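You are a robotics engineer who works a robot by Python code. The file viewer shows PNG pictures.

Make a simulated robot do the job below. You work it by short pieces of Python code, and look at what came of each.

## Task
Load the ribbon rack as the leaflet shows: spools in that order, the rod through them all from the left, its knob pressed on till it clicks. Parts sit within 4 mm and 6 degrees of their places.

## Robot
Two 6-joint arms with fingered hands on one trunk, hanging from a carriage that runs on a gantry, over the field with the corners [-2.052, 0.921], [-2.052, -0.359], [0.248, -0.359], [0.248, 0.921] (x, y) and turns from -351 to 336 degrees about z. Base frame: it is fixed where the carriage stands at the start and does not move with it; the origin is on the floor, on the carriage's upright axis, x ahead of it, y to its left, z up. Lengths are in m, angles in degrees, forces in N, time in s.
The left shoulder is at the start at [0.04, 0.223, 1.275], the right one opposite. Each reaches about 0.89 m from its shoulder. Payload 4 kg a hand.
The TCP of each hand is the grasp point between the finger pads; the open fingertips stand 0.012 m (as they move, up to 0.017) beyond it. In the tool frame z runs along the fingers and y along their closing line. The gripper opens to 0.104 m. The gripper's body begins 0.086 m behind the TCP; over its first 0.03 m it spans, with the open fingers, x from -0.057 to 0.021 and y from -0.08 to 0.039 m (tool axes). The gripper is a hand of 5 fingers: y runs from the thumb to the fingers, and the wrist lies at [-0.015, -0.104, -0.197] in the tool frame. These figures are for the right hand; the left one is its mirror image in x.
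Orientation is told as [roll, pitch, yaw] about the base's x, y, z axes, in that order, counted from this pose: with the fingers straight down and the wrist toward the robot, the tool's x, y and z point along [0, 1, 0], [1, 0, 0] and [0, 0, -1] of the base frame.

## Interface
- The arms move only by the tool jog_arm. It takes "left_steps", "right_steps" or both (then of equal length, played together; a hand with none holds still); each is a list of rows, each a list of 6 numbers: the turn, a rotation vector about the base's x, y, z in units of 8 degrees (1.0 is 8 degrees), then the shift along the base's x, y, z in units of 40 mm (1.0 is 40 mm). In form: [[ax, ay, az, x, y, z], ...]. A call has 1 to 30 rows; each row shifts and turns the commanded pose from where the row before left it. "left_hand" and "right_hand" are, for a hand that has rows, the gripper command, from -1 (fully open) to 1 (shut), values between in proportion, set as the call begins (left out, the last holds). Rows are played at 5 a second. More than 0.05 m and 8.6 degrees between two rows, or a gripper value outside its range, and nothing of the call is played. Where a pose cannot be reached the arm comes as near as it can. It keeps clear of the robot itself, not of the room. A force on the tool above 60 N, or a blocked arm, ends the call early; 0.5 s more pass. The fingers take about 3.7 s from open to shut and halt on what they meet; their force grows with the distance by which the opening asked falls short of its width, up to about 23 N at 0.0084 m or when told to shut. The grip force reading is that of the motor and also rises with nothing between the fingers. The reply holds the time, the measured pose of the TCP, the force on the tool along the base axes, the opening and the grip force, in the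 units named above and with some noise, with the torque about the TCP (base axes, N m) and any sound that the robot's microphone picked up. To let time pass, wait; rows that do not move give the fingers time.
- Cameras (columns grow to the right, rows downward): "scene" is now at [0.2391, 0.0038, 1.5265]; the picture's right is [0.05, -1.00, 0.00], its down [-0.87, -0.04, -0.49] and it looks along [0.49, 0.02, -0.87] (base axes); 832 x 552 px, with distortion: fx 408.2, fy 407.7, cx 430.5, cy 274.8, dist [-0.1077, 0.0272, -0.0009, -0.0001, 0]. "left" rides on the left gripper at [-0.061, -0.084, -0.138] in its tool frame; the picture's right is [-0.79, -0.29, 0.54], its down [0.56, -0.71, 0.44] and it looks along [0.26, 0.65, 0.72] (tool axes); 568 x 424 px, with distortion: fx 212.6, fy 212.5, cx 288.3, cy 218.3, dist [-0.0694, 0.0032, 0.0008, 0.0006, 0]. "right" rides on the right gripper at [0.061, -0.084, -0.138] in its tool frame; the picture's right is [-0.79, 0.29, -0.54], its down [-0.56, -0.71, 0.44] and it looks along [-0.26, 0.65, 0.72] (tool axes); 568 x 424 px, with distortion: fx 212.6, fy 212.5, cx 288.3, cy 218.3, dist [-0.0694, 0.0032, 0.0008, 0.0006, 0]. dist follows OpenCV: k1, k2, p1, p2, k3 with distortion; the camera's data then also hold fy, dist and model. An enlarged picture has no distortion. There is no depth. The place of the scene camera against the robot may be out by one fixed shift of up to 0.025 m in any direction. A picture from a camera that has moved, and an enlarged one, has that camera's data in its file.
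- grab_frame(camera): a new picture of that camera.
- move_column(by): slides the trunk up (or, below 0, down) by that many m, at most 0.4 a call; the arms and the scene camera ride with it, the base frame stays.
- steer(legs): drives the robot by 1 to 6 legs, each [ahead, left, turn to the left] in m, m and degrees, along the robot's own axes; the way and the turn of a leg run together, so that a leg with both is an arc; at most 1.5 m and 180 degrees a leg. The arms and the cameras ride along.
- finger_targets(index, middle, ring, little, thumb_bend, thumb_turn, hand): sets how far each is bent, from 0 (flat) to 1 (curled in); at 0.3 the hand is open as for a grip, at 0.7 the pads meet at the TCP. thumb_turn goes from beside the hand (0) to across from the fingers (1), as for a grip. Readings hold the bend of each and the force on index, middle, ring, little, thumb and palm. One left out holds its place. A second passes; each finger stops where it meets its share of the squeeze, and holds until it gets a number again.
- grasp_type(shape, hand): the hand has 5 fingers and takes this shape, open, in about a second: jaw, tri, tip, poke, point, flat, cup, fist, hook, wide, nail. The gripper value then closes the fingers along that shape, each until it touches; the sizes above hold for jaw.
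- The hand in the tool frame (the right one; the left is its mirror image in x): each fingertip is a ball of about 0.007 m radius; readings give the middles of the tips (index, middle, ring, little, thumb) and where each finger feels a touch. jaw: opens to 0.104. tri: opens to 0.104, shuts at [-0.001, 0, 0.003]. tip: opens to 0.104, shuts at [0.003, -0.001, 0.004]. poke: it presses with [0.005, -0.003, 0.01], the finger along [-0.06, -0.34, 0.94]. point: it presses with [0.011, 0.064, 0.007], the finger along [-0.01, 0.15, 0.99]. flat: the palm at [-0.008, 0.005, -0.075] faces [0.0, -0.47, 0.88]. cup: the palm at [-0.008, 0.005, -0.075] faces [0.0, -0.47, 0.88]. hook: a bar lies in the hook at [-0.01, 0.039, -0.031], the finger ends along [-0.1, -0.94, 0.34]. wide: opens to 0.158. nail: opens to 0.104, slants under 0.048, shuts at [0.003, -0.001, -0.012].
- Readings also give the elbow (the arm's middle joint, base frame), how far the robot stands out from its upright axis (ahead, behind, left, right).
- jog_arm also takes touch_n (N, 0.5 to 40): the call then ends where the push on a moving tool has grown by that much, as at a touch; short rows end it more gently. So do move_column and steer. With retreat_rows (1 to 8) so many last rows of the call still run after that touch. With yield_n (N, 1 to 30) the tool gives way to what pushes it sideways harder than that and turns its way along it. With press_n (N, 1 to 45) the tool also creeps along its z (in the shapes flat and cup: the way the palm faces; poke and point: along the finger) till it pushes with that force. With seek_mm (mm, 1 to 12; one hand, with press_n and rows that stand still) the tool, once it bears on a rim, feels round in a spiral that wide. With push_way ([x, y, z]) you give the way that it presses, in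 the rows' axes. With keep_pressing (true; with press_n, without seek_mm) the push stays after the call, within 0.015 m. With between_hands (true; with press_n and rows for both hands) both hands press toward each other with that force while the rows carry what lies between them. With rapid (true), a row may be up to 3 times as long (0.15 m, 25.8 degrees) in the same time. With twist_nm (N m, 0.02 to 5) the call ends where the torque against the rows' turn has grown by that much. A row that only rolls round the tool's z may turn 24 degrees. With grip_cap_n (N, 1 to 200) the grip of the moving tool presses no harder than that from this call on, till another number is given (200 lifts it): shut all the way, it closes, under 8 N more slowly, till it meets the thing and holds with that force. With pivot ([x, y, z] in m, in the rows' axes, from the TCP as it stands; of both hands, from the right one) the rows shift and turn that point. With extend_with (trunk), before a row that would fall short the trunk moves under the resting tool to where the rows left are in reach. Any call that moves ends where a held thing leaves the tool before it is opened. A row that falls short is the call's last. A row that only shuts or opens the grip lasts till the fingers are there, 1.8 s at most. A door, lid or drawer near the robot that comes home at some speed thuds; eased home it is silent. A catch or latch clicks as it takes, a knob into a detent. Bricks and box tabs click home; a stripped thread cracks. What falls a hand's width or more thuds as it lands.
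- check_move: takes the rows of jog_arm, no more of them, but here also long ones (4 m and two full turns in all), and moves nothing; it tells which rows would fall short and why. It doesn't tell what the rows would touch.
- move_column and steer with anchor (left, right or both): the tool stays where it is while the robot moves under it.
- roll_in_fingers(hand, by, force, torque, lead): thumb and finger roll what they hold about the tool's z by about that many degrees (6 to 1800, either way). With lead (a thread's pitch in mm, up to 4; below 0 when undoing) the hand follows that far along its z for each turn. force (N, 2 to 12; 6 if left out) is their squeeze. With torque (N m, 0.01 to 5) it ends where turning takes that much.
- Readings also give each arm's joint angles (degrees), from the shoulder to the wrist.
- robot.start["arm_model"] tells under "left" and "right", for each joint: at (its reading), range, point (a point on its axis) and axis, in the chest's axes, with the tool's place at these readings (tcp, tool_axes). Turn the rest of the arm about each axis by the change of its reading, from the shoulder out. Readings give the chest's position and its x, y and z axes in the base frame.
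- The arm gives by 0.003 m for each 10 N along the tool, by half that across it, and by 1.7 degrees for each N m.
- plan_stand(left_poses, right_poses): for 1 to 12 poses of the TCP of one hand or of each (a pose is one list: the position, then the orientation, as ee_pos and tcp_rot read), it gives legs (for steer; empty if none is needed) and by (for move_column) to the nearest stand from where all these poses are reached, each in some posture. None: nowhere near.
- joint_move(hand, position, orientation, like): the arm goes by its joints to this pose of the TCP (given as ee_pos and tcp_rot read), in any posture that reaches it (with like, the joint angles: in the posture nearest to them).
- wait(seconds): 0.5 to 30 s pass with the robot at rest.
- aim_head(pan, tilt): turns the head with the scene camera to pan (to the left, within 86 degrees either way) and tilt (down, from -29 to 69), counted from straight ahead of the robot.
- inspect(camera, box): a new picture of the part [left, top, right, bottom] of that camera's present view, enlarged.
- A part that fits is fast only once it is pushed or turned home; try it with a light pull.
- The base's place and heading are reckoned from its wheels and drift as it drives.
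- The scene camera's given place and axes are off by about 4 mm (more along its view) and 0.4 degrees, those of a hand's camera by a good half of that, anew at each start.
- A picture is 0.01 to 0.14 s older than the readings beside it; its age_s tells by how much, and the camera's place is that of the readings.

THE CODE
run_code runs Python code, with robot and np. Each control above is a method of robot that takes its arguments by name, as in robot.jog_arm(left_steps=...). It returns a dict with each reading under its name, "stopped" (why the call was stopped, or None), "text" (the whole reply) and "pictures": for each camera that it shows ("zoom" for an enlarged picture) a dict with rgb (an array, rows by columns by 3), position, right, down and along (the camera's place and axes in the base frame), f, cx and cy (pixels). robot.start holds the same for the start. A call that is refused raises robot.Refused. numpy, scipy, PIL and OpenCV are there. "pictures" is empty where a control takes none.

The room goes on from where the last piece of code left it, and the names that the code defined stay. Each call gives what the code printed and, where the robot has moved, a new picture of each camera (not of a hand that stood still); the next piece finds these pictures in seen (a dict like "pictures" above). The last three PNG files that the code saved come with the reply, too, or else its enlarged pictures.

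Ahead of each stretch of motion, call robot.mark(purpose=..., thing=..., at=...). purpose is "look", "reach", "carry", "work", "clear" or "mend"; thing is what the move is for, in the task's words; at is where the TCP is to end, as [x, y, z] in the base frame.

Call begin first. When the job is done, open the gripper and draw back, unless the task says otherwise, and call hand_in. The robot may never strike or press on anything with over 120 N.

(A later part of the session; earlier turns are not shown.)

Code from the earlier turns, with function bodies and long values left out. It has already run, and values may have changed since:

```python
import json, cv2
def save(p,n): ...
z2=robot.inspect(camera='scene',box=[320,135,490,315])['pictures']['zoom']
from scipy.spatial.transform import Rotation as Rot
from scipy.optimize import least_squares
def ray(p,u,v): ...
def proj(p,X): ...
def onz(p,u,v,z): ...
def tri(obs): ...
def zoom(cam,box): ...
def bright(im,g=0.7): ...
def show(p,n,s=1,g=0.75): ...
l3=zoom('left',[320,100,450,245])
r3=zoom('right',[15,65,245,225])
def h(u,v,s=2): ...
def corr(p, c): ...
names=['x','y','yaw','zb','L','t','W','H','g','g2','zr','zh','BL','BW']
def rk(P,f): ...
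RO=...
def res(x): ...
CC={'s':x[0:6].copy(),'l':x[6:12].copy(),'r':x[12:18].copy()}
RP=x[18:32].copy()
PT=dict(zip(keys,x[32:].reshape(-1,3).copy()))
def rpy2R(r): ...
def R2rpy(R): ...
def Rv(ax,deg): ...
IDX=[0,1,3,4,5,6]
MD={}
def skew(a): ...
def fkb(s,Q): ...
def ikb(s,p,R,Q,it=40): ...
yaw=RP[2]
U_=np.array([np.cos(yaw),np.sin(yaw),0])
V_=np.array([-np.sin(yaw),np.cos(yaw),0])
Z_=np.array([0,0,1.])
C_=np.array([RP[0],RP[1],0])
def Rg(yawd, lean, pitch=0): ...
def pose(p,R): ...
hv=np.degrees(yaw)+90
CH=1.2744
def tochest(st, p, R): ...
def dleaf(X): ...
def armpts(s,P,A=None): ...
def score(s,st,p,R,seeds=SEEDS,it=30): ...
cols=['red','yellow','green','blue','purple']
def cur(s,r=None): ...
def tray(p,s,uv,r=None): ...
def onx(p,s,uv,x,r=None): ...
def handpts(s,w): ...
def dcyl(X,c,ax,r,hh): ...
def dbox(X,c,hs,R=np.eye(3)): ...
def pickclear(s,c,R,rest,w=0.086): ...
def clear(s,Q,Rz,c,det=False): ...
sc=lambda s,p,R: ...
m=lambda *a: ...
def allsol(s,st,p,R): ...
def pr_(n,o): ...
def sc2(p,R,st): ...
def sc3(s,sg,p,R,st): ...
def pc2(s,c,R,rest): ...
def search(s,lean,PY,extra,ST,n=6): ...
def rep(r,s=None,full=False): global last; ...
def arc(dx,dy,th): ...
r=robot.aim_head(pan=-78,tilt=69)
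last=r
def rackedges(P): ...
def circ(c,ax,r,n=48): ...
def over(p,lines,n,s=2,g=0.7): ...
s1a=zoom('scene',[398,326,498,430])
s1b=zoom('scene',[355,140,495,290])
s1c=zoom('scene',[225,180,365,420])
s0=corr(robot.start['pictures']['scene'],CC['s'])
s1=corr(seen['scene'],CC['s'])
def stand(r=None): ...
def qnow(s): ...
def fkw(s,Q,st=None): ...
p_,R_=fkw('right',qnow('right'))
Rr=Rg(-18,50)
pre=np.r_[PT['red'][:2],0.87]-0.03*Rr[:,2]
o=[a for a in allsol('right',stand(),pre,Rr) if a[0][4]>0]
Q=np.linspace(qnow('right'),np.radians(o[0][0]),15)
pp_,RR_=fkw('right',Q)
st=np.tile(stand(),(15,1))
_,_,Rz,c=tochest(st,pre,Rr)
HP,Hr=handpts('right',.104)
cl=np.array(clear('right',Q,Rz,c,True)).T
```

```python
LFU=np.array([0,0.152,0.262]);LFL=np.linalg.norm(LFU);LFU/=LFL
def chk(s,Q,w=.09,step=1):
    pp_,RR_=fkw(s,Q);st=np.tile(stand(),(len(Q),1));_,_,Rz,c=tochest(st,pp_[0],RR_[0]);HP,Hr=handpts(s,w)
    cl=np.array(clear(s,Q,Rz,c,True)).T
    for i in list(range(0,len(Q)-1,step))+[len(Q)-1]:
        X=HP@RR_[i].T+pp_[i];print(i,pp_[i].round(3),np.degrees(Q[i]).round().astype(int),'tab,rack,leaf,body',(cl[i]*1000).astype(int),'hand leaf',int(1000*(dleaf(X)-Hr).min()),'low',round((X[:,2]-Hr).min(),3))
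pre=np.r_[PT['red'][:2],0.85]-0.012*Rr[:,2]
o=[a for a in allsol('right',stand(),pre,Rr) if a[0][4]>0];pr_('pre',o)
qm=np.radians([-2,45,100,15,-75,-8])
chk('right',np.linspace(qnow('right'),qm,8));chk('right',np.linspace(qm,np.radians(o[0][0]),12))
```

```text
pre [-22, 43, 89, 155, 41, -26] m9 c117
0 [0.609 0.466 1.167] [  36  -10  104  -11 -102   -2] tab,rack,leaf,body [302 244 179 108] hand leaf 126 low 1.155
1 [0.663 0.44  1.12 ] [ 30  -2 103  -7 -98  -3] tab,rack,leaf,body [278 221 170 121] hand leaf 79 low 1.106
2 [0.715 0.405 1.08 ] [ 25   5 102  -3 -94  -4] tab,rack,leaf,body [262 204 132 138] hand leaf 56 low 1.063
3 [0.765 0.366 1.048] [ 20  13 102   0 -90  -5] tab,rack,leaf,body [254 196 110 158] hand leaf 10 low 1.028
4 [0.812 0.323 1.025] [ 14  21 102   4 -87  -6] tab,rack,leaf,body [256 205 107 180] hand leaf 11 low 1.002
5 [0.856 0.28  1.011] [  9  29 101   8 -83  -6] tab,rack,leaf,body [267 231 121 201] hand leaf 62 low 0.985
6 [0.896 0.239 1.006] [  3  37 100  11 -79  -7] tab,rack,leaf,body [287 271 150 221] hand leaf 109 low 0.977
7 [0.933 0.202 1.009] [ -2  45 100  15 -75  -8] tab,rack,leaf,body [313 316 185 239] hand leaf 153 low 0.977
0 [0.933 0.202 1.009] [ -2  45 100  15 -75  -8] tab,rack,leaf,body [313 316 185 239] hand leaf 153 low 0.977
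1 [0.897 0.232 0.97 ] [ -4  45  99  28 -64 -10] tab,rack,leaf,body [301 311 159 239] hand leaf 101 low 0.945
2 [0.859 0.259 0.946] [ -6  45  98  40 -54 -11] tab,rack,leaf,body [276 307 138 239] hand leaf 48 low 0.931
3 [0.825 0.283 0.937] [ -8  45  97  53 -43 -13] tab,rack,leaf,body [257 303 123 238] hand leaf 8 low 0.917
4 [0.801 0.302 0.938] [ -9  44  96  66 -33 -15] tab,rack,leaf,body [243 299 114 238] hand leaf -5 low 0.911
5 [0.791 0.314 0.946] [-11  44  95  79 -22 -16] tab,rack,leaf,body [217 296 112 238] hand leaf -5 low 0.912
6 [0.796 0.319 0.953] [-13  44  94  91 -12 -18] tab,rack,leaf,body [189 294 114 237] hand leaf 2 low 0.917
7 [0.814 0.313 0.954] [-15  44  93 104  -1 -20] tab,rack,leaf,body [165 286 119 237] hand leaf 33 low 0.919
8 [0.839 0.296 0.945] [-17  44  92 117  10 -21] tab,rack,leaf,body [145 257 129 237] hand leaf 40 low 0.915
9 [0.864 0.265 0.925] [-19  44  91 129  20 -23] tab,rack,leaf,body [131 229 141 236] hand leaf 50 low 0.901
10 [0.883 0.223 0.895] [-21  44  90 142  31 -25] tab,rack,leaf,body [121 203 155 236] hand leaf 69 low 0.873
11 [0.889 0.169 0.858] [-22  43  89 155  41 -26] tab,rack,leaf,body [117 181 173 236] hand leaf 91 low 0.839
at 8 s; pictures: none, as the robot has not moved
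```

```python
from scipy.optimize import minimize
def pathcost(s,Q,w=.104,need=0.07):
    pp_,RR_=fkw(s,Q);st=np.tile(stand(),(len(Q),1));_,_,Rz,c=tochest(st,pp_[0],RR_[0]);HP,Hr=handpts(s,w)
    X=np.einsum('nij,kj->nki',RR_,HP)+pp_[:,None];dl=(dleaf(X)-Hr).min(1);cl=clear(s,Q,Rz,c)
    mar=np.degrees(np.minimum(Q-MD[s]['rg'][:,0],MD[s]['rg'][:,1]-Q))[2:-2].min()
    return np.linalg.norm(np.diff(pp_,axis=0),axis=1).sum()+0.05*np.linalg.norm(np.diff(Q,axis=0),axis=1).sum()+300*(np.maximum(0,need-np.minimum(dl,cl))**2).sum()+300*(np.maximum(0,min(pp_[0,2],pp_[-1,2])-pp_[:,2])**2).sum()+0.01*max(0,8-mar)**2
qa=qnow('right');qb=np.radians(o[0][0])
for nm,q0,pen in(('via q6>0',[-15,50,100,90,25,-20],lambda q:max(0,0.45-q[4])**2*50),('via q6<0',[-10,50,110,60,-60,-10],lambda q:max(0,0.45+q[4])**2*50)):
    f=lambda q:pathcost('right',np.r_[np.linspace(qa,q,16),np.linspace(q,qb,16)])+pen(q)
    m_=minimize(f,np.radians(q0),method='BFGS');print(nm,m_.fun,np.degrees(m_.x))
    chk('right',np.r_[np.linspace(qa,m_.x,8),np.linspace(m_.x,qb,6)])
    if nm=='via q6>0':qv1=m_.x
    else:qv2=m_.x
```

```text
via q6>0 0.8556067788863732 [-22.9881  50.0631 119.1815 133.9071  38.4437 -27.1956]
0 [0.609 0.466 1.167] [  36  -10  104  -11 -102   -2] tab,rack,leaf,body [302 244 179 108] hand leaf 126 low 1.155
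1 [0.621 0.498 1.136] [ 27  -2 106  10 -82  -6] tab,rack,leaf,body [268 208 168 120] hand leaf 94 low 1.11
2 [0.62  0.505 1.127] [ 19   7 108  31 -62 -10] tab,rack,leaf,body [246 184 131 139] hand leaf 84 low 1.088
3 [0.621 0.488 1.135] [ 11  16 110  51 -42 -13] tab,rack,leaf,body [239 179 109 164] hand leaf 78 low 1.087
4 [0.638 0.457 1.15 ] [  2  24 112  72 -22 -17] tab,rack,leaf,body [247 206 102 188] hand leaf 75 low 1.098
5 [0.676 0.419 1.155] [ -6  33 115  93  -2 -20] tab,rack,leaf,body [265 248 112 211] hand leaf 76 low 1.081
6 [0.728 0.375 1.134] [-15  41 117 113  18 -24] tab,rack,leaf,body [243 278 133 231] hand leaf 71 low 1.063
7 [0.778 0.317 1.084] [-23  50 119 134  38 -27] tab,rack,leaf,body [234 242 165 249] hand leaf 79 low 1.048
8 [0.778 0.317 1.084] [-23  50 119 134  38 -27] tab,rack,leaf,body [234 242 165 249] hand leaf 79 low 1.048
9 [0.809 0.298 1.036] [-23  49 113 138  39 -27] tab,rack,leaf,body [209 227 159 247] hand leaf 71 low 1.005
10 [0.836 0.273 0.989] [-23  47 107 142  40 -27] tab,rack,leaf,body [185 214 157 244] hand leaf 68 low 0.961
11 [0.859 0.243 0.944] [-23  46 101 146  40 -27] tab,rack,leaf,body [161 201 159 241] hand leaf 69 low 0.919
12 [0.877 0.208 0.9  ] [-23  45  95 151  41 -27] tab,rack,leaf,body [138 190 164 239] hand leaf 77 low 0.88
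13 [0.889 0.169 0.858] [-22  43  89 155  41 -26] tab,rack,leaf,body [117 181 173 236] hand leaf 91 low 0.839
via q6<0 0.9124633542034637 [-15.5664  73.2938 120.5188  60.3805 -27.467  -36.3673]
0 [0.609 0.466 1.167] [  36  -10  104  -11 -102   -2] tab,rack,leaf,body [302 244 179 108] hand leaf 126 low 1.155
1 [0.682 0.45  1.131] [ 28   2 106   0 -91  -7] tab,rack,leaf,body [271 215 174 130] hand leaf 83 low 1.114
2 [0.742 0.426 1.111] [ 21  14 108  10 -81 -12] tab,rack,leaf,body [258 202 151 159] hand leaf 63 low 1.089
3 [0.785 0.4   1.104] [ 14  25 111  20 -70 -17] tab,rack,leaf,body [265 221 148 191] hand leaf 67 low 1.081
4 [0.81  0.376 1.107] [  6  37 113  30 -59 -22] tab,rack,leaf,body [291 273 159 222] hand leaf 76 low 1.084
5 [0.817 0.358 1.114] [ -1  49 116  40 -49 -27] tab,rack,leaf,body [335 342 175 248] hand leaf 77 low 1.092
6 [0.808 0.344 1.122] [ -8  61 118  50 -38 -32] tab,rack,leaf,body [392 403 191 268] hand leaf 85 low 1.102
7 [0.786 0.334 1.127] [-16  73 121  60 -27 -36] tab,rack,leaf,body [432 437 201 282] hand leaf 92 low 1.108
8 [0.786 0.334 1.127] [-16  73 121  60 -27 -36] tab,rack,leaf,body [432 437 201 282] hand leaf 92 low 1.108
9 [0.778 0.34  1.097] [-17  67 114  79 -14 -34] tab,rack,leaf,body [369 409 171 276] hand leaf 82 low 1.059
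10 [0.801 0.338 1.072] [-18  61 108  98   0 -32] tab,rack,leaf,body [289 377 156 268] hand leaf 68 low 1.024
11 [0.845 0.314 1.028] [-20  55 102 117  14 -30] tab,rack,leaf,body [218 316 156 259] hand leaf 65 low 0.985
12 [0.885 0.257 0.954] [-21  49  96 136  27 -28] tab,rack,leaf,body [160 247 161 248] hand leaf 74 low 0.926
13 [0.889 0.169 0.858] [-22  43  89 155  41 -26] tab,rack,leaf,body [117 181 173 236] hand leaf 91 low 0.839
at 8 s; pictures: none, as the robot has not moved
```

```python
qv=np.radians([-26,50,117,136,38,-27]);pv,Rv_=fkw('right',qv)
def q7(q): q=np.degrees(q);return [float(v) for v in(q[0],q[1],0,q[2],q[3],q[4],q[5])]
robot.mark(purpose='reach',thing='red spool',at=[0.892,0.178,0.79])
r=robot.grasp_type(shape='tri',hand='right');print(r['right_fingertips'],r['right_bend'])
r=robot.joint_move(hand='right',position=[float(v) for v in pv[0]],orientation=[float(v) for v in R2rpy(Rv_[0])],like=q7(qv));rep(r,'right');print(r['right_fingertips'],r['right_bend'],r['chest position'])
```

```text
[[0.0113, 0.0584, 0.0022], [-0.0108, 0.0588, 0.0048], [-0.0257, -0.0066, -0.0522], [-0.0416, -0.0102, -0.057], [-0.0001, -0.0581, 0.0019]] [0.3, 0.3, 0.93, 0.93, 0.3, 0.98]
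t 12.6 stopped None
right ee_pos=[0.7825, 0.2947, 1.0435] tcp_rot=[65.2, -18.7, 9.0] force=[-0.7, 0.1, -0.3] moment=[-0.03, 0.02, 0.02] grip_width=0.1038 finger forces=[0.0, 0.0, 0.0, 0.0, 0.1, 0.1] joint angles=[-25.9, 50.0, 0.0, 117.0, 136.3, 38.0, -27.3]
[[0.0113, 0.0584, 0.0022], [-0.0108, 0.0588, 0.0048], [-0.0258, -0.0073, -0.0545], [-0.0418, -0.0095, -0.0607], [0.0003, -0.0601, 0.0017]] [0.3, 0.3, 0.95, 0.96, 0.3, 0.98] [0.2356, -0.0382, 1.4101]
at 13 s; pictures: scene, right
```

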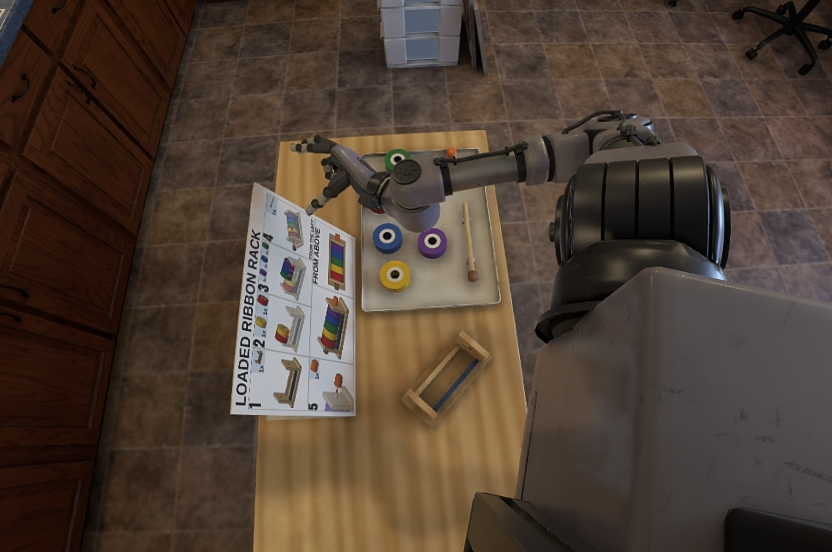

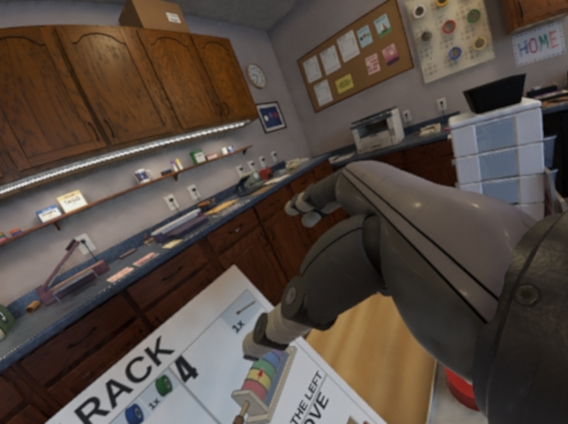

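```python
def rows_from(p0,R0_,Ps,Rs):
    rows=[];p,R=p0,R0_
    for P,Rn in zip(Ps,Rs):
        rv=np.degrees(Rot.from_matrix(Rn@R.T).as_rotvec());rows.append([float(v) for v in np.r_[rv/8,(P-p)/0.04]]);p,R=P,Rn
    return rows
def ease(n):
    t=np.arange(1,n+1)/n;return 0.5*t+0.5*(3*t**2-2*t**3)
def line(p0,Ra,p1,Rb,v=0.03,w=6,n=None,es=True):
    rv=Rot.from_matrix(Rb@Ra.T).as_rotvec()
    n=n or max(1,int(np.ceil(max(np.linalg.norm(p1-p0)/v,np.degrees(np.linalg.norm(rv))/w))))
    T=ease(n) if es else np.arange(1,n+1)/n
    return [p0+(p1-p0)*t for t in T],[Rot.from_rotvec(rv*t).as_matrix()@Ra for t in T]
def track(s,Ps,Rs,q=None):
    q=qnow(s) if q is None else q;out=[];E=[]
    for P,R in zip(Ps,Rs):
        pc,Rc,_,_=tochest(stand()[None],P,R);Q,e,m_,_=ikb(s,pc,Rc,q[None],20);q=Q[0];out.append(q);E.append(e[0])
    return np.array(out),max(E)
def play(s,Ps,Rs,w=None,still=0,start=None,**kw):
    p0,Ra=start or cur(s);rows=rows_from(p0,Ra,Ps,Rs)+[[0.]*6]*still
    Q,e=track(s,Ps,Rs);assert e<0.002,('ik',e)
    a={s+'_steps':rows}
    if w is not None:a[s+'_hand']=float(np.clip(1-2*w/0.104,-1,1))
    return rep(robot.jog_arm(**a,**kw),s)
def goto(s,p,R=None,v=0.03,wd=6,n=None,es=True,**kw):
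    p0,Ra=cur(s);return play(s,*line(p0,Ra,np.array(p,float),Ra if R is None else R,v,wd,n,es),**kw)
def rel(s,d,n=1,rv=(0,0,0),w=None,still=0,**kw):
    a={s+'_steps':[[float(x) for x in np.r_[np.array(rv)/8/n,np.array(d)/0.04/n]]]*n+[[0.]*6]*still}
    if w is not None:a[s+'_hand']=float(np.clip(1-2*w/0.104,-1,1))
    return rep(robot.jog_arm(**a,**kw),s)
s1d=zoom('scene',[355,200,505,320]);s1a=zoom('scene',[398,326,498,430])
OFF=np.array([0,0,0.010])
pre=np.r_[PT['red'][:2]+[0.001,0.0005],0.817]-Rr@OFF
goto('right',pre,Rr,v=0.03,w=0.088);print(last['right_fingertips'])
ha=zoom('right',[200,160,400,400]);hb=zoom('scene',[345,155,445,245]);show(ha,'a.png',2);show(hb,'b.png',2)
```

```text
t 15.0 stopped None
right ee_pos=[0.8903, 0.1702, 0.8221] tcp_rot=[50.0, 0.0, -18.1] force=[0.5, 0.2, 0.2] moment=[0.0, 0.02, 0.0] grip_width=0.0875 finger forces=[0.1, 0.0, 0.0, 0.1, 0.0, 0.0] joint angles=[-18.1, 37.9, 0.0, 81.1, 148.8, 35.8, -25.9]
   right joints allow a turn about the tool's z of: [10.0, -30.0]
[[0.0102, 0.0509, 0.0045], [-0.0097, 0.0511, 0.0044], [-0.0258, -0.0073, -0.0545], [-0.0418, -0.0099, -0.062], [0.0002, -0.0519, 0.0033]]
at 15 s; pictures: scene, right, a.png, b.png
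```

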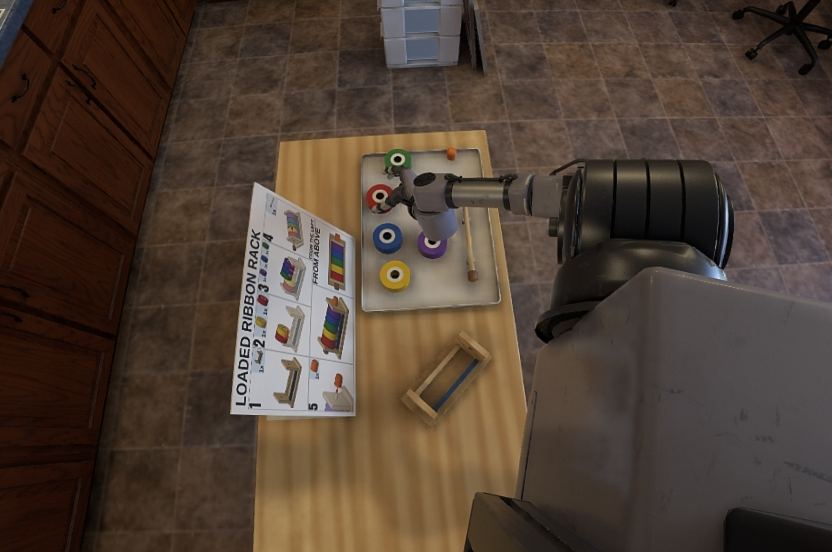

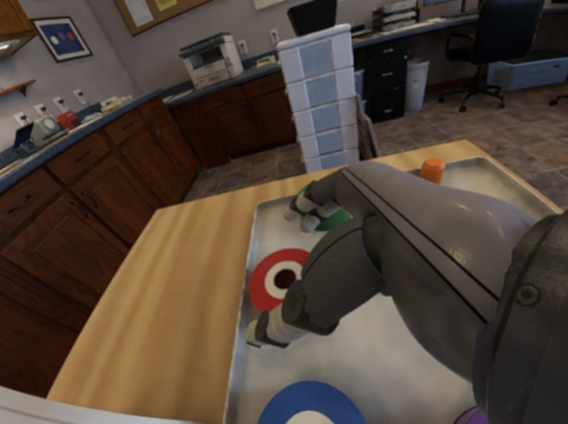

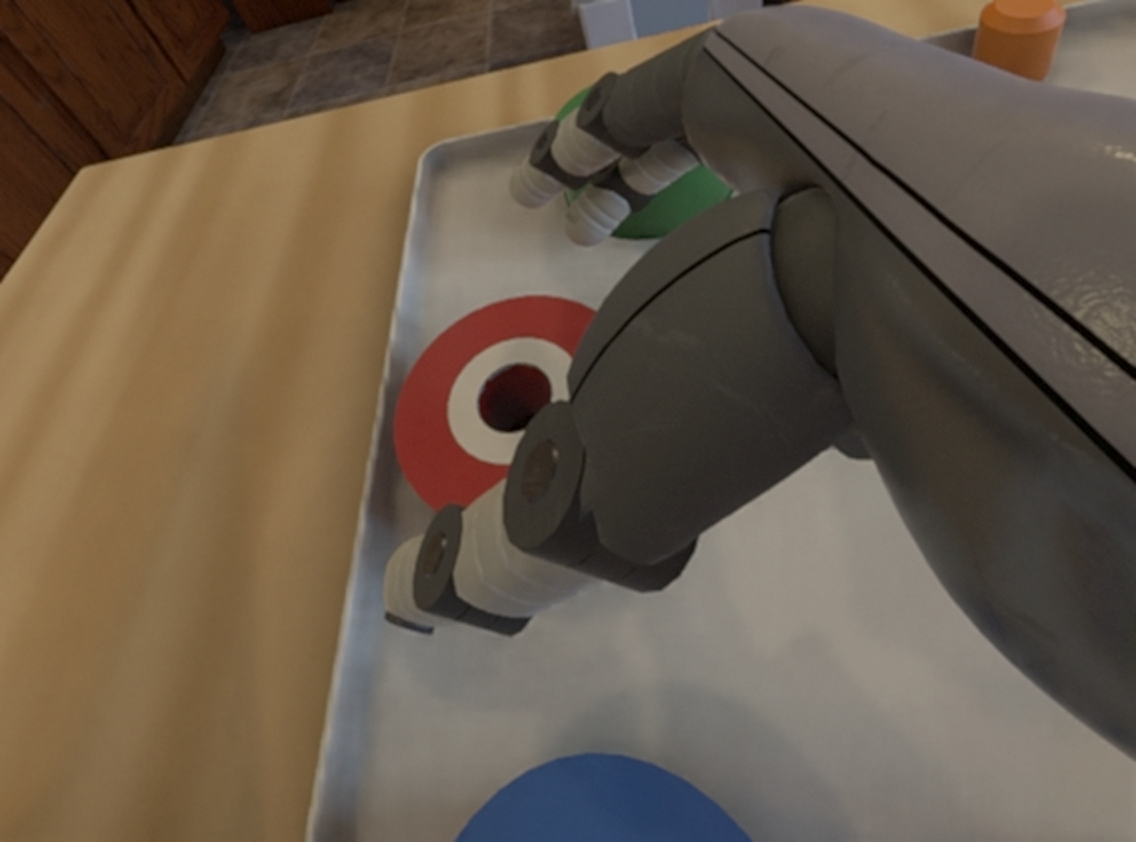

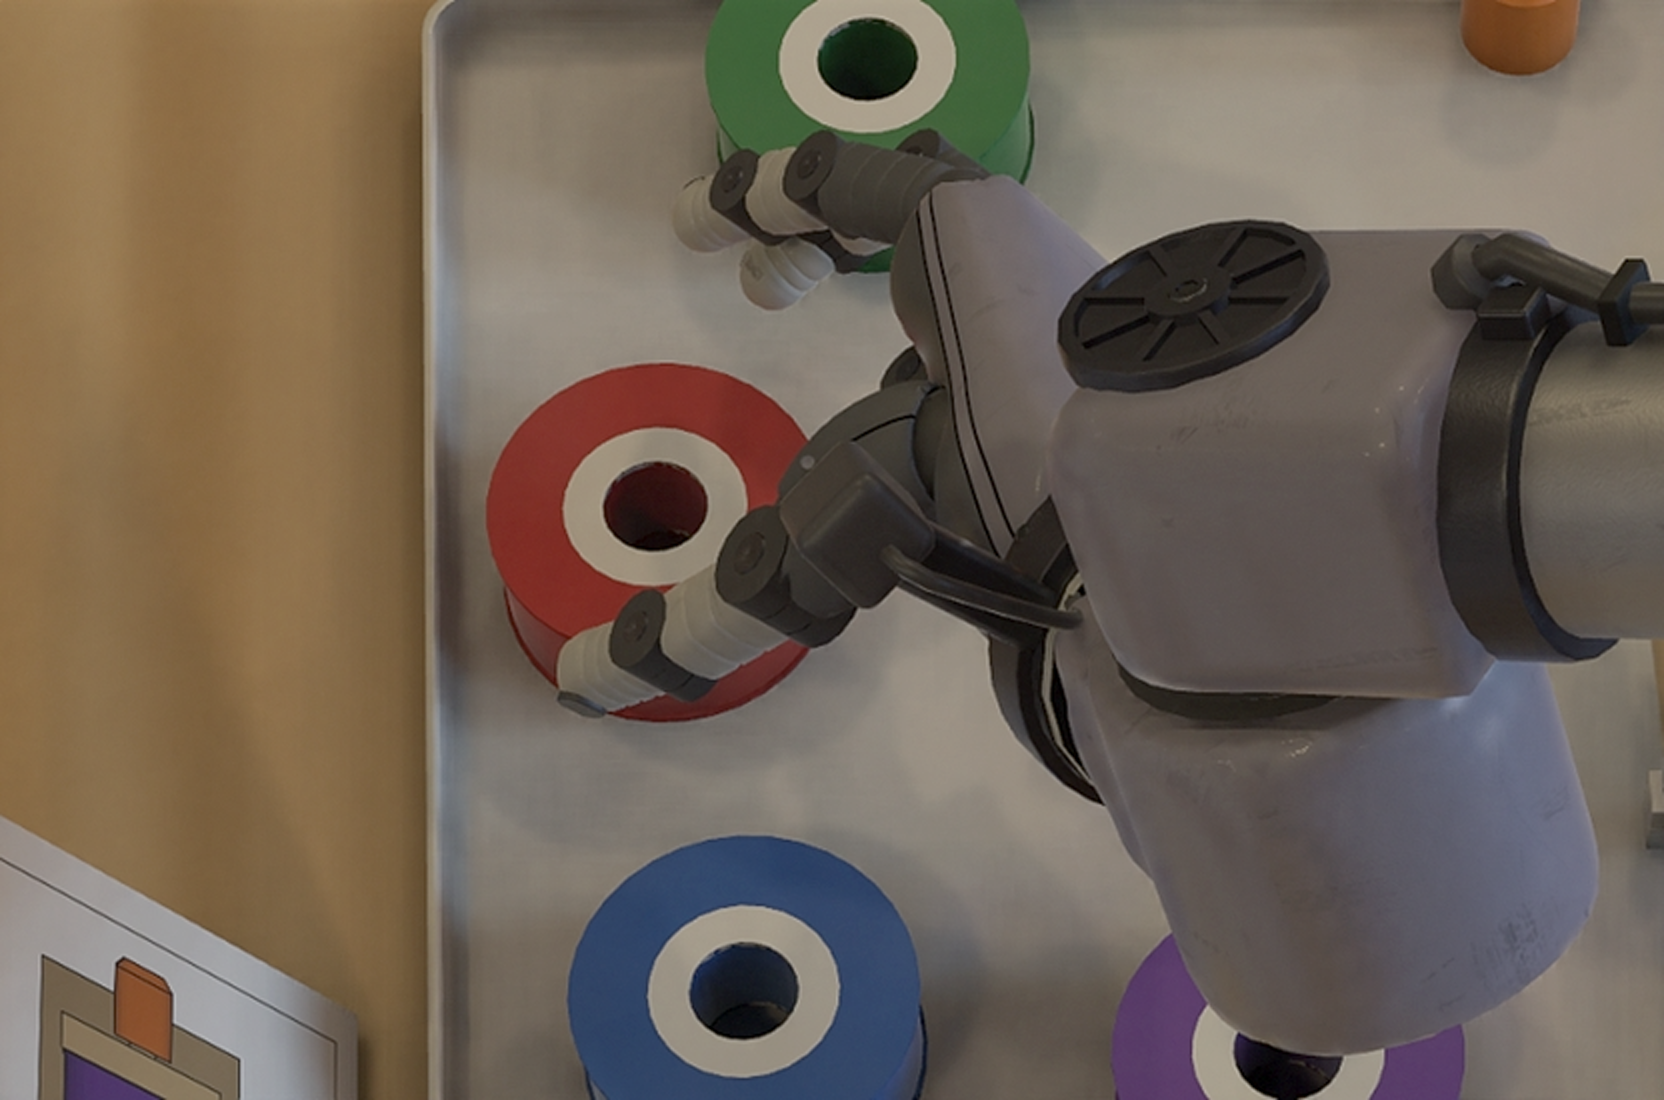

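```python
from scipy.ndimage import map_coordinates,gaussian_filter
def ringpts(p,c,ax,r=0.0189,span=0.005,n=72):
    # white -> colour transition along radii
    im=p['rgb'].astype(float);f=gaussian_filter((im.min(2)),0.6);sat=gaussian_filter(1-im.min(2)/(im.max(2)+1),0.6)
    C1=circ(c,ax,1.,n)[:-1]-c;rs=np.linspace(r-span,r+span,81);out=[]
    for d in C1:
        uv=proj(p,c+rs[:,None]*d)
        if uv.min()<1 or uv[:,0].max()>im.shape[1]-2 or uv[:,1].max()>im.shape[0]-2:continue
        v=map_coordinates(f,uv.T[::-1],order=1);s=map_coordinates(sat,uv.T[::-1],order=1)
        L=np.linalg.norm(uv[-1]-uv[0]);k=int(np.clip(2.5*80/L,3,25))
        g=v[:-2*k]-v[2*k:];good=(s[:-2*k]<0.27)&(s[2*k:]>0.42)&(g>15)
        if not good.any():continue
        i=np.argmax(g*good);seg=v[i:i+2*k+1];mid=(seg[0]+seg[-1])/2;j=np.where(seg<mid)[0][0]
        t=i+j-1+(seg[j-1]-mid)/(seg[j-1]-seg[j]);out.append([np.interp(t,np.arange(81),uv[:,0]),np.interp(t,np.arange(81),uv[:,1])])
    return np.array(out)
def rays(p,uv):
    d=p['along']+((uv[:,0]-p['cx'])/p['f'])[:,None]*p['right']+((uv[:,1]-p['cy'])/p['f'])[:,None]*p['down'];return p['position'],d
def cres(p,uv,c,ax,r):
    o,d=rays(p,uv);X=o+d*(((c-o)@ax)/(d@ax))[:,None];return np.linalg.norm(X-c,axis=1)-r
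def fitring(ps,c,ax,r=0.0189,freeax=False,freer=False,span=0.005):
    c=np.array(c,float);ax=np.array(ax,float)
    for it in range(3):
        E=[ringpts(p,c,ax,r,span if it==0 else 0.003) for p in ps];e1=np.cross(ax,[0.3,0.5,0.81]);e1/=np.linalg.norm(e1);e2=np.cross(ax,e1)
        def un(x):
            a=ax+(x[3]*e1+x[4]*e2)*30*freeax;return c+x[:3],a/np.linalg.norm(a),r+x[5]*freer
        f=lambda x:np.concatenate([cres(p,e,*un(x)) for p,e in zip(ps,E) if len(e)]+[1e-3*x])
        s_=least_squares(f,np.zeros(6),loss='soft_l1',f_scale=0.0001,x_scale=0.001);c,ax,r=un(s_.x)
    return c,ax,r,[len(e) for e in E],float(np.median(np.abs(s_.fun)))
A_=corr(ha,CC['r']);B_=corr(hb,CC['s'])
print(fitring([A_,B_],PT['red'],Z_,freer=True));print(fitring([A_],PT['red'],Z_,freeax=True));print(fitring([B_],PT['red'],Z_,freeax=True))
P,R=cur('right');tips=np.array(last['right_fingertips'])@R.T+P
def ball(p,c,r=0.007): return circ(c,c-p['position'],r)
c_=fitring([A_,B_],PT['red'],Z_,freer=True)[0]
for p,n in((A_,'a.png'),(B_,'b.png')): over(p,[ball(p,t) for t in tips[[0,1,4]]]+[circ(c_,Z_,r_) for r_ in(.0189,.0346)]+[circ(c_-[0,0,.028],Z_,.0346)],n)
```

```text
(array([0.8876, 0.1777, 0.8074]), array([0., 0., 1.]), np.float64(0.018530991212837113), [30, 33], 0.00019349152897150945)
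(array([0.8939, 0.1816, 0.7971]), array([-0.0114, -0.0171,  0.9998]), np.float64(0.0189), [32], 3.55510016015418e-05)
(array([0.883 , 0.1775, 0.8145]), array([0.0328, 0.0352, 0.9988]), np.float64(0.0189), [32], 5.467299695151827e-05)
at 15 s; pictures: a.png, b.png
```

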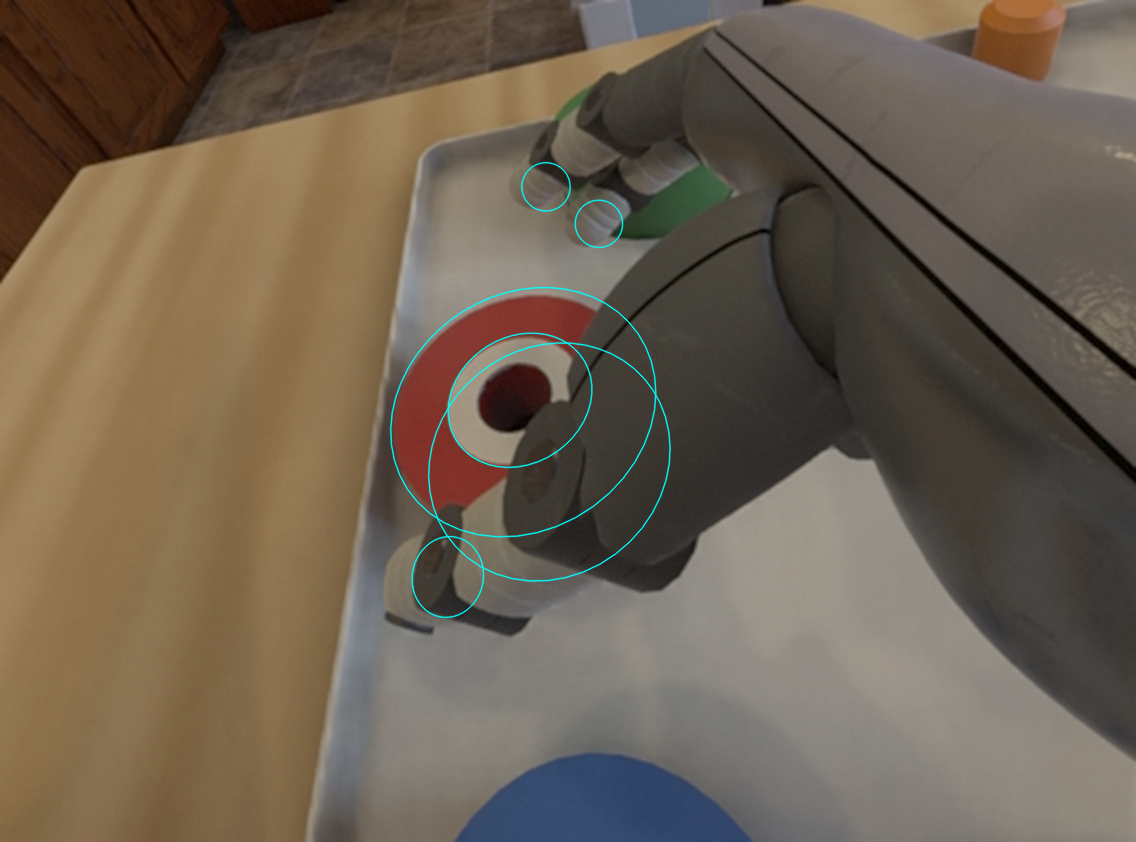

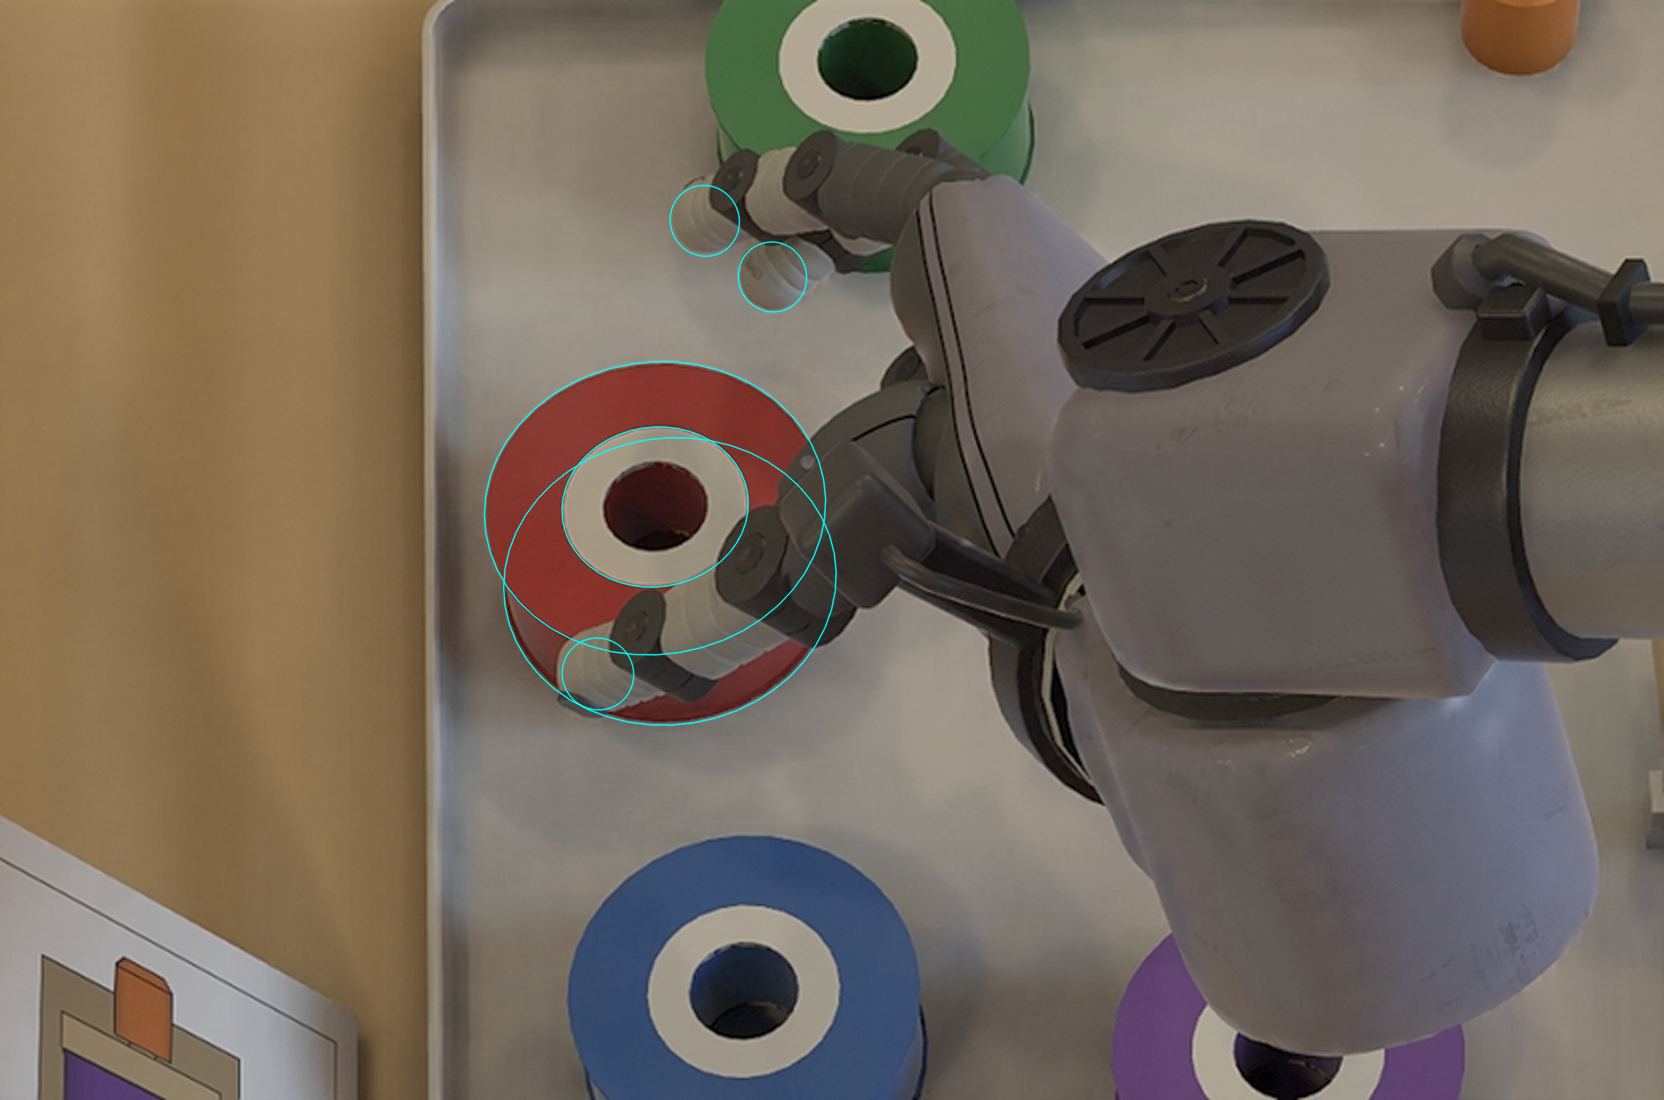

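```python
hc=zoom('right',[240,350,380,424]);hk=zoom('right',[400,135,480,200])
RING=[]
def addring(cam,p,k,stn):
    q=corr(p,CC[cam]);c=fitring([q],PT[k],Z_,0.0193,span=0.007)[0];e=ringpts(q,c,Z_,0.0193,0.003,48)
    if len(e)>8:RING.append((cam,p,k,stn,e))
    return len(e)
print([addring(cam,p,k,stn) for cam,p,stn in(('s',z2,0),('l',l3,0),('r',r3,0),('s',s1b,1)) for k in cols],addring('r',ha,'red',1),addring('r',hc,'blue',1))
TIE=[('r',ha,tips[0],h(534,183)),('r',ha,tips[1],h(590,220)),('r',ha,tips[4],h(422,580)),('s',hb,tips[0],h(706,216)),('s',hb,tips[1],h(774,274)),('s',hb,tips[4],h(594,674))]
RO1=[('s',s1a,f,h(*uv)) for f,uv in[('L,W,H',(939,91)),('L+t,W,H',(978,48)),('L+t,-W,H',(1253,285)),('L,-W,H',(1217,330)),('-L,W,H',(442,661)),('-L-t,W,H',(400,709)),('-L,-W,H',(723,925)),('-L-t,-W,H',(682,973)),('L,0,zh',(1060,237))]]
def drift(X,d): # true point -> frame reckoned at a stand
    c=np.array([0.24,-0.04,0]);return (X-c)@Rv(Z_,np.degrees(d[2])).T+c+[d[0],d[1],0]
def res2(x):
    C={'s':x[0:6],'l':x[6:12],'r':x[12:18]};P=x[18:32];pts=dict(zip(cols,np.c_[x[32:42].reshape(5,2),np.full(5,x[42])]));rr=x[43];d=x[44:47];ds=x[47:53];r=[]
    cam=lambda c,p,stn:corr(p,C[c]+(ds if(c=='s' and stn) else 0))
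    for c,p,f,uv in RO: r+=list((proj(cam(c,p,0),rk(P,f))[0]-uv)/1.0)
    for c,p,f,uv in RO1: r+=list((proj(cam(c,p,1),drift(rk(P,f),d))[0]-uv)/1.0)
    for c,p,k,stn,e in RING:
        X=drift(pts[k],d) if stn else pts[k];r+=list(cres(cam(c,p,stn),e,X,Z_,rr)/(np.linalg.norm(X-p['position'])/p['f']*1.0))
    for c,p,X,uv in TIE:r+=list((proj(cam(c,p,1),X)[0]-uv)/p['f']*np.linalg.norm(X-p['position'])/0.001)
    r+=list(C['s'][:3]/0.015)+list(C['s'][3:]/0.005)+list(d/[.002,.002,.004])+list(ds/([.002]*3+[.002]*3))
    for c in 'lr': r+=list(C[c][:3]/0.0025)+list(C[c][3:]/0.004)
    return np.array(r)
x0=np.r_[CC['s'],CC['l'],CC['r'],RP,np.array([PT[k][:2] for k in cols]).ravel(),0.797,0.0193,np.zeros(9)]
S=least_squares(res2,x0,x_scale=0.01,loss='soft_l1');x=S.x;sd=np.sqrt(np.diag(np.linalg.inv(S.jac.T@S.jac)))
print(np.median(np.abs(S.fun)));print(x[:18].reshape(3,6));print(dict(zip(names,x[18:32].round(4))));print(x[32:44],sd[42:44]);print(x[44:])
```

```text
[48, 48, 48, 48, 48, 48, 48, 48, 48, 48, 48, 48, 48, 48, 48, 48, 37, 48, 48, 48] 20 17
0.11886912931518079
[[ 0.0138 -0.0004 -0.0193  0.0013  0.0042 -0.009 ]
 [ 0.0006 -0.0034 -0.      0.0001  0.0008  0.0006]
 [ 0.0029  0.0002  0.0023  0.0017 -0.0036 -0.0019]]
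{'x': np.float64(0.4432), 'y': np.float64(0.0478), 'yaw': np.float64(-0.797), 'zb': np.float64(0.7749), 'L': np.float64(0.0726), 't': np.float64(0.0117), 'W': np.float64(0.0357), 'H': np.float64(0.8524), 'g': np.float64(0.0204), 'g2': np.float64(0.0299), 'zr': np.float64(0.7862), 'zh': np.float64(0.823), 'BL': np.float64(0.0994), 'BW': np.float64(0.0448)}
[0.8963 0.1776 0.6833 0.1483 1.005  0.1293 0.7834 0.163  0.763  0.056  0.7936 0.0191] [0.0018 0.0001]
[-0.0005  0.0008  0.001  -0.001   0.0003 -0.0002 -0.0007 -0.0004 -0.0008]
at 15 s; pictures: 041_zoom.png, 042_zoom.png
```

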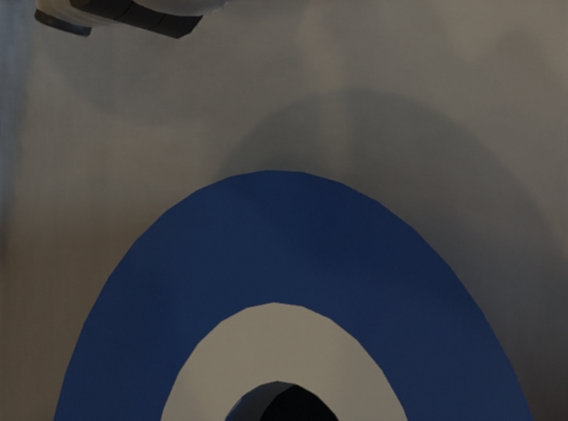

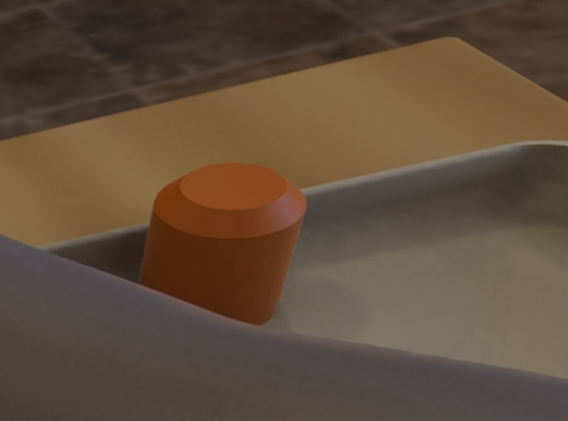

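```python
CC={'s':x[0:6]+x[47:53],'l':x[6:12].copy(),'r':x[12:18].copy()};CS0=x[0:6].copy();d1=x[44:47].copy()
RP=x[18:32].copy();RP[:2]=drift(np.r_[RP[:2],0],d1)[:2];RP[2]+=d1[2]
for k,xy in zip(cols,x[32:42].reshape(5,2)):PT[k]=drift(np.r_[xy,x[42]],d1)
RR_=x[43];RRING=float(x[43]);ZF=x[42]-0.028
def setrack():
    global yaw,U_,V_,C_,hv,RK
    yaw=RP[2];U_=np.array([np.cos(yaw),np.sin(yaw),0]);V_=np.array([-np.sin(yaw),np.cos(yaw),0]);C_=np.array([RP[0],RP[1],0]);hv=np.degrees(yaw)+90;RK=np.stack([U_,V_,Z_],1)
setrack()
def graspTCP(c,R,hgt=0.020):
    f=R[:,2].copy();f[2]=0;f/=np.linalg.norm(f)
    return np.r_[PT[c][:2],ZF+hgt]-0.005*f
g=graspTCP('red',Rr);print(g)
P,R=cur('right');a=line(P,R,g+[0,0,0.024],Rr,n=2,es=False);b=line(g+[0,0,.024],Rr,g,Rr,n=4,es=False)
play('right',a[0]+b[0],a[1]+b[1],touch_n=3)
if last['stopped'] is None:
    rel('right',[0,0,0],w=0.0,grip_cap_n=10);rep(last,'right',True)
ha=zoom('right',[200,160,400,400]);hb=zoom('scene',[345,155,445,245]);show(ha,'a.png',2);show(hb,'b.png',2)
```

```text
[0.8941 0.1743 0.7856]
t 16.9 stopped None
right ee_pos=[0.8945, 0.1755, 0.7858] tcp_rot=[50.0, 0.0, -18.1] force=[0.2, -0.3, 1.0] moment=[0.05, -0.04, -0.02] grip_width=0.0875 finger forces=[0.0, 0.0, 0.1, 0.1, 0.1, 0.0] joint angles=[-12.4, 33.2, 0.0, 70.5, 140.8, 29.8, -22.9]
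   right joints allow a turn about the tool's z of: [10.0, -20.0]
t 18.6 stopped None
right ee_pos=[0.8945, 0.1753, 0.7859] tcp_rot=[49.9, 0.0, -18.1] force=[-0.1, -1.0, -0.8] moment=[0.01, -0.05, -0.02] grip_width=0.0628 finger forces=[5.1, 4.4, 0.0, 0.0, 9.4, 0.0] joint angles=[-12.4, 33.3, 0.0, 70.6, 140.9, 29.8, -23.0]
   left_mean force: [-0.2, 0.06, -0.01]
   right_mean force: [-0.08, 0.27, 0.15]
   right_touch: [[0.0089, 0.0347, 0.004], [-0.0087, 0.0348, 0.0047], -, -, [0.0001, -0.0342, 0.0029]]
   right joints allow a turn about the tool's z of: [10.0, -20.0]
t 18.6 stopped None
right ee_pos=[0.8945, 0.1753, 0.7859] tcp_rot=[49.9, 0.0, -18.1] force=[-0.1, -1.0, -0.8] moment=[0.01, -0.05, -0.02] grip_width=0.0628 finger forces=[5.1, 4.4, 0.0, 0.0, 9.4, 0.0] joint angles=[-12.4, 33.3, 0.0, 70.6, 140.9, 29.8, -23.0]
   time: 18.6
   left_ee_pos: [0.1298, 0.5749, 1.2207]
   left_tcp_rot: [0.1, 0.0, 73.7]
   left_force: [-0.5, 0.0, -0.3]
   left_mean force: [-0.2, 0.06, -0.01]
   left_moment: [-0.04, 0.0, 0.02]
   left_grip_width: 0.1039
   left_gripper_force: 0.1
   left_shape: jaw
   left_bend: [0.3, 0.3, 0.3, 0.3, 0.3, 0.98]
   left_finger forces: [0.1, 0.0, 0.1, 0.0, 0.1, 0.0]
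   left_fingertips: [[-0.0107, 0.0577, 0.0024], [0.0106, 0.059, 0.0041], [0.0309, 0.0582, 0.0001], [0.0546, 0.055, -0.0179], [0.0001, -0.0589, 0.0022]]
   left_joint angles: [38.8, 0.8, 0.0, 112.5, 0.9, -114.3, 0.4]
   left_elbow: [0.0953, 0.2939, 1.1602]
   right_ee_pos: [0.8945, 0.1753, 0.7859]
   right_tcp_rot: [49.9, 0.0, -18.1]
   right_force: [-0.1, -1.0, -0.8]
   right_mean force: [-0.08, 0.27, 0.15]
   right_moment: [0.01, -0.05, -0.02]
   right_grip_width: 0.0628
   right_gripper_force: 9.7
   right_shape: tri
   right_bend: [0.45, 0.46, 0.98, 0.99, 0.46, 0.99]
   right_finger forces: [5.1, 4.4, 0.0, 0.0, 9.4, 0.0]
   right_fingertips: [[0.0091, 0.0391, 0.0043], [-0.0102, 0.0392, 0.0044], [-0.0261, -0.0072, -0.0601], [-0.0423, -0.0099, -0.0656], [0.0001, -0.0399, 0.0023]]
   right_touch: [[0.0089, 0.0347, 0.004], [-0.0087, 0.0348, 0.0047], -, -, [0.0001, -0.0342, 0.0029]]
   right_joint angles: [-12.4, 33.3, 0.0, 70.6, 140.9, 29.8, -23.0]
   right_elbow: [0.634, -0.1481, 1.122]
   right joints allow a turn about the tool's z of: [10.0, -20.0]
   trunk travel left (down, up): [-0.583, 0.217]
   robot x, y, heading: [0.2336, -0.0414, 73.7]
   stands out: [0.635, 0.094, 0.337, 0.641]
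   chest position: [0.2355, -0.0382, 1.41]
   chest axes: [[0.2819, 0.9594, 0.0], [-0.9594, 0.2819, 0.0], [0.0, 0.0, 1.0]]
   head pan, tilt: [-78.1, 68.8]
at 19 s; pictures: scene, right, a.png, b.png
```

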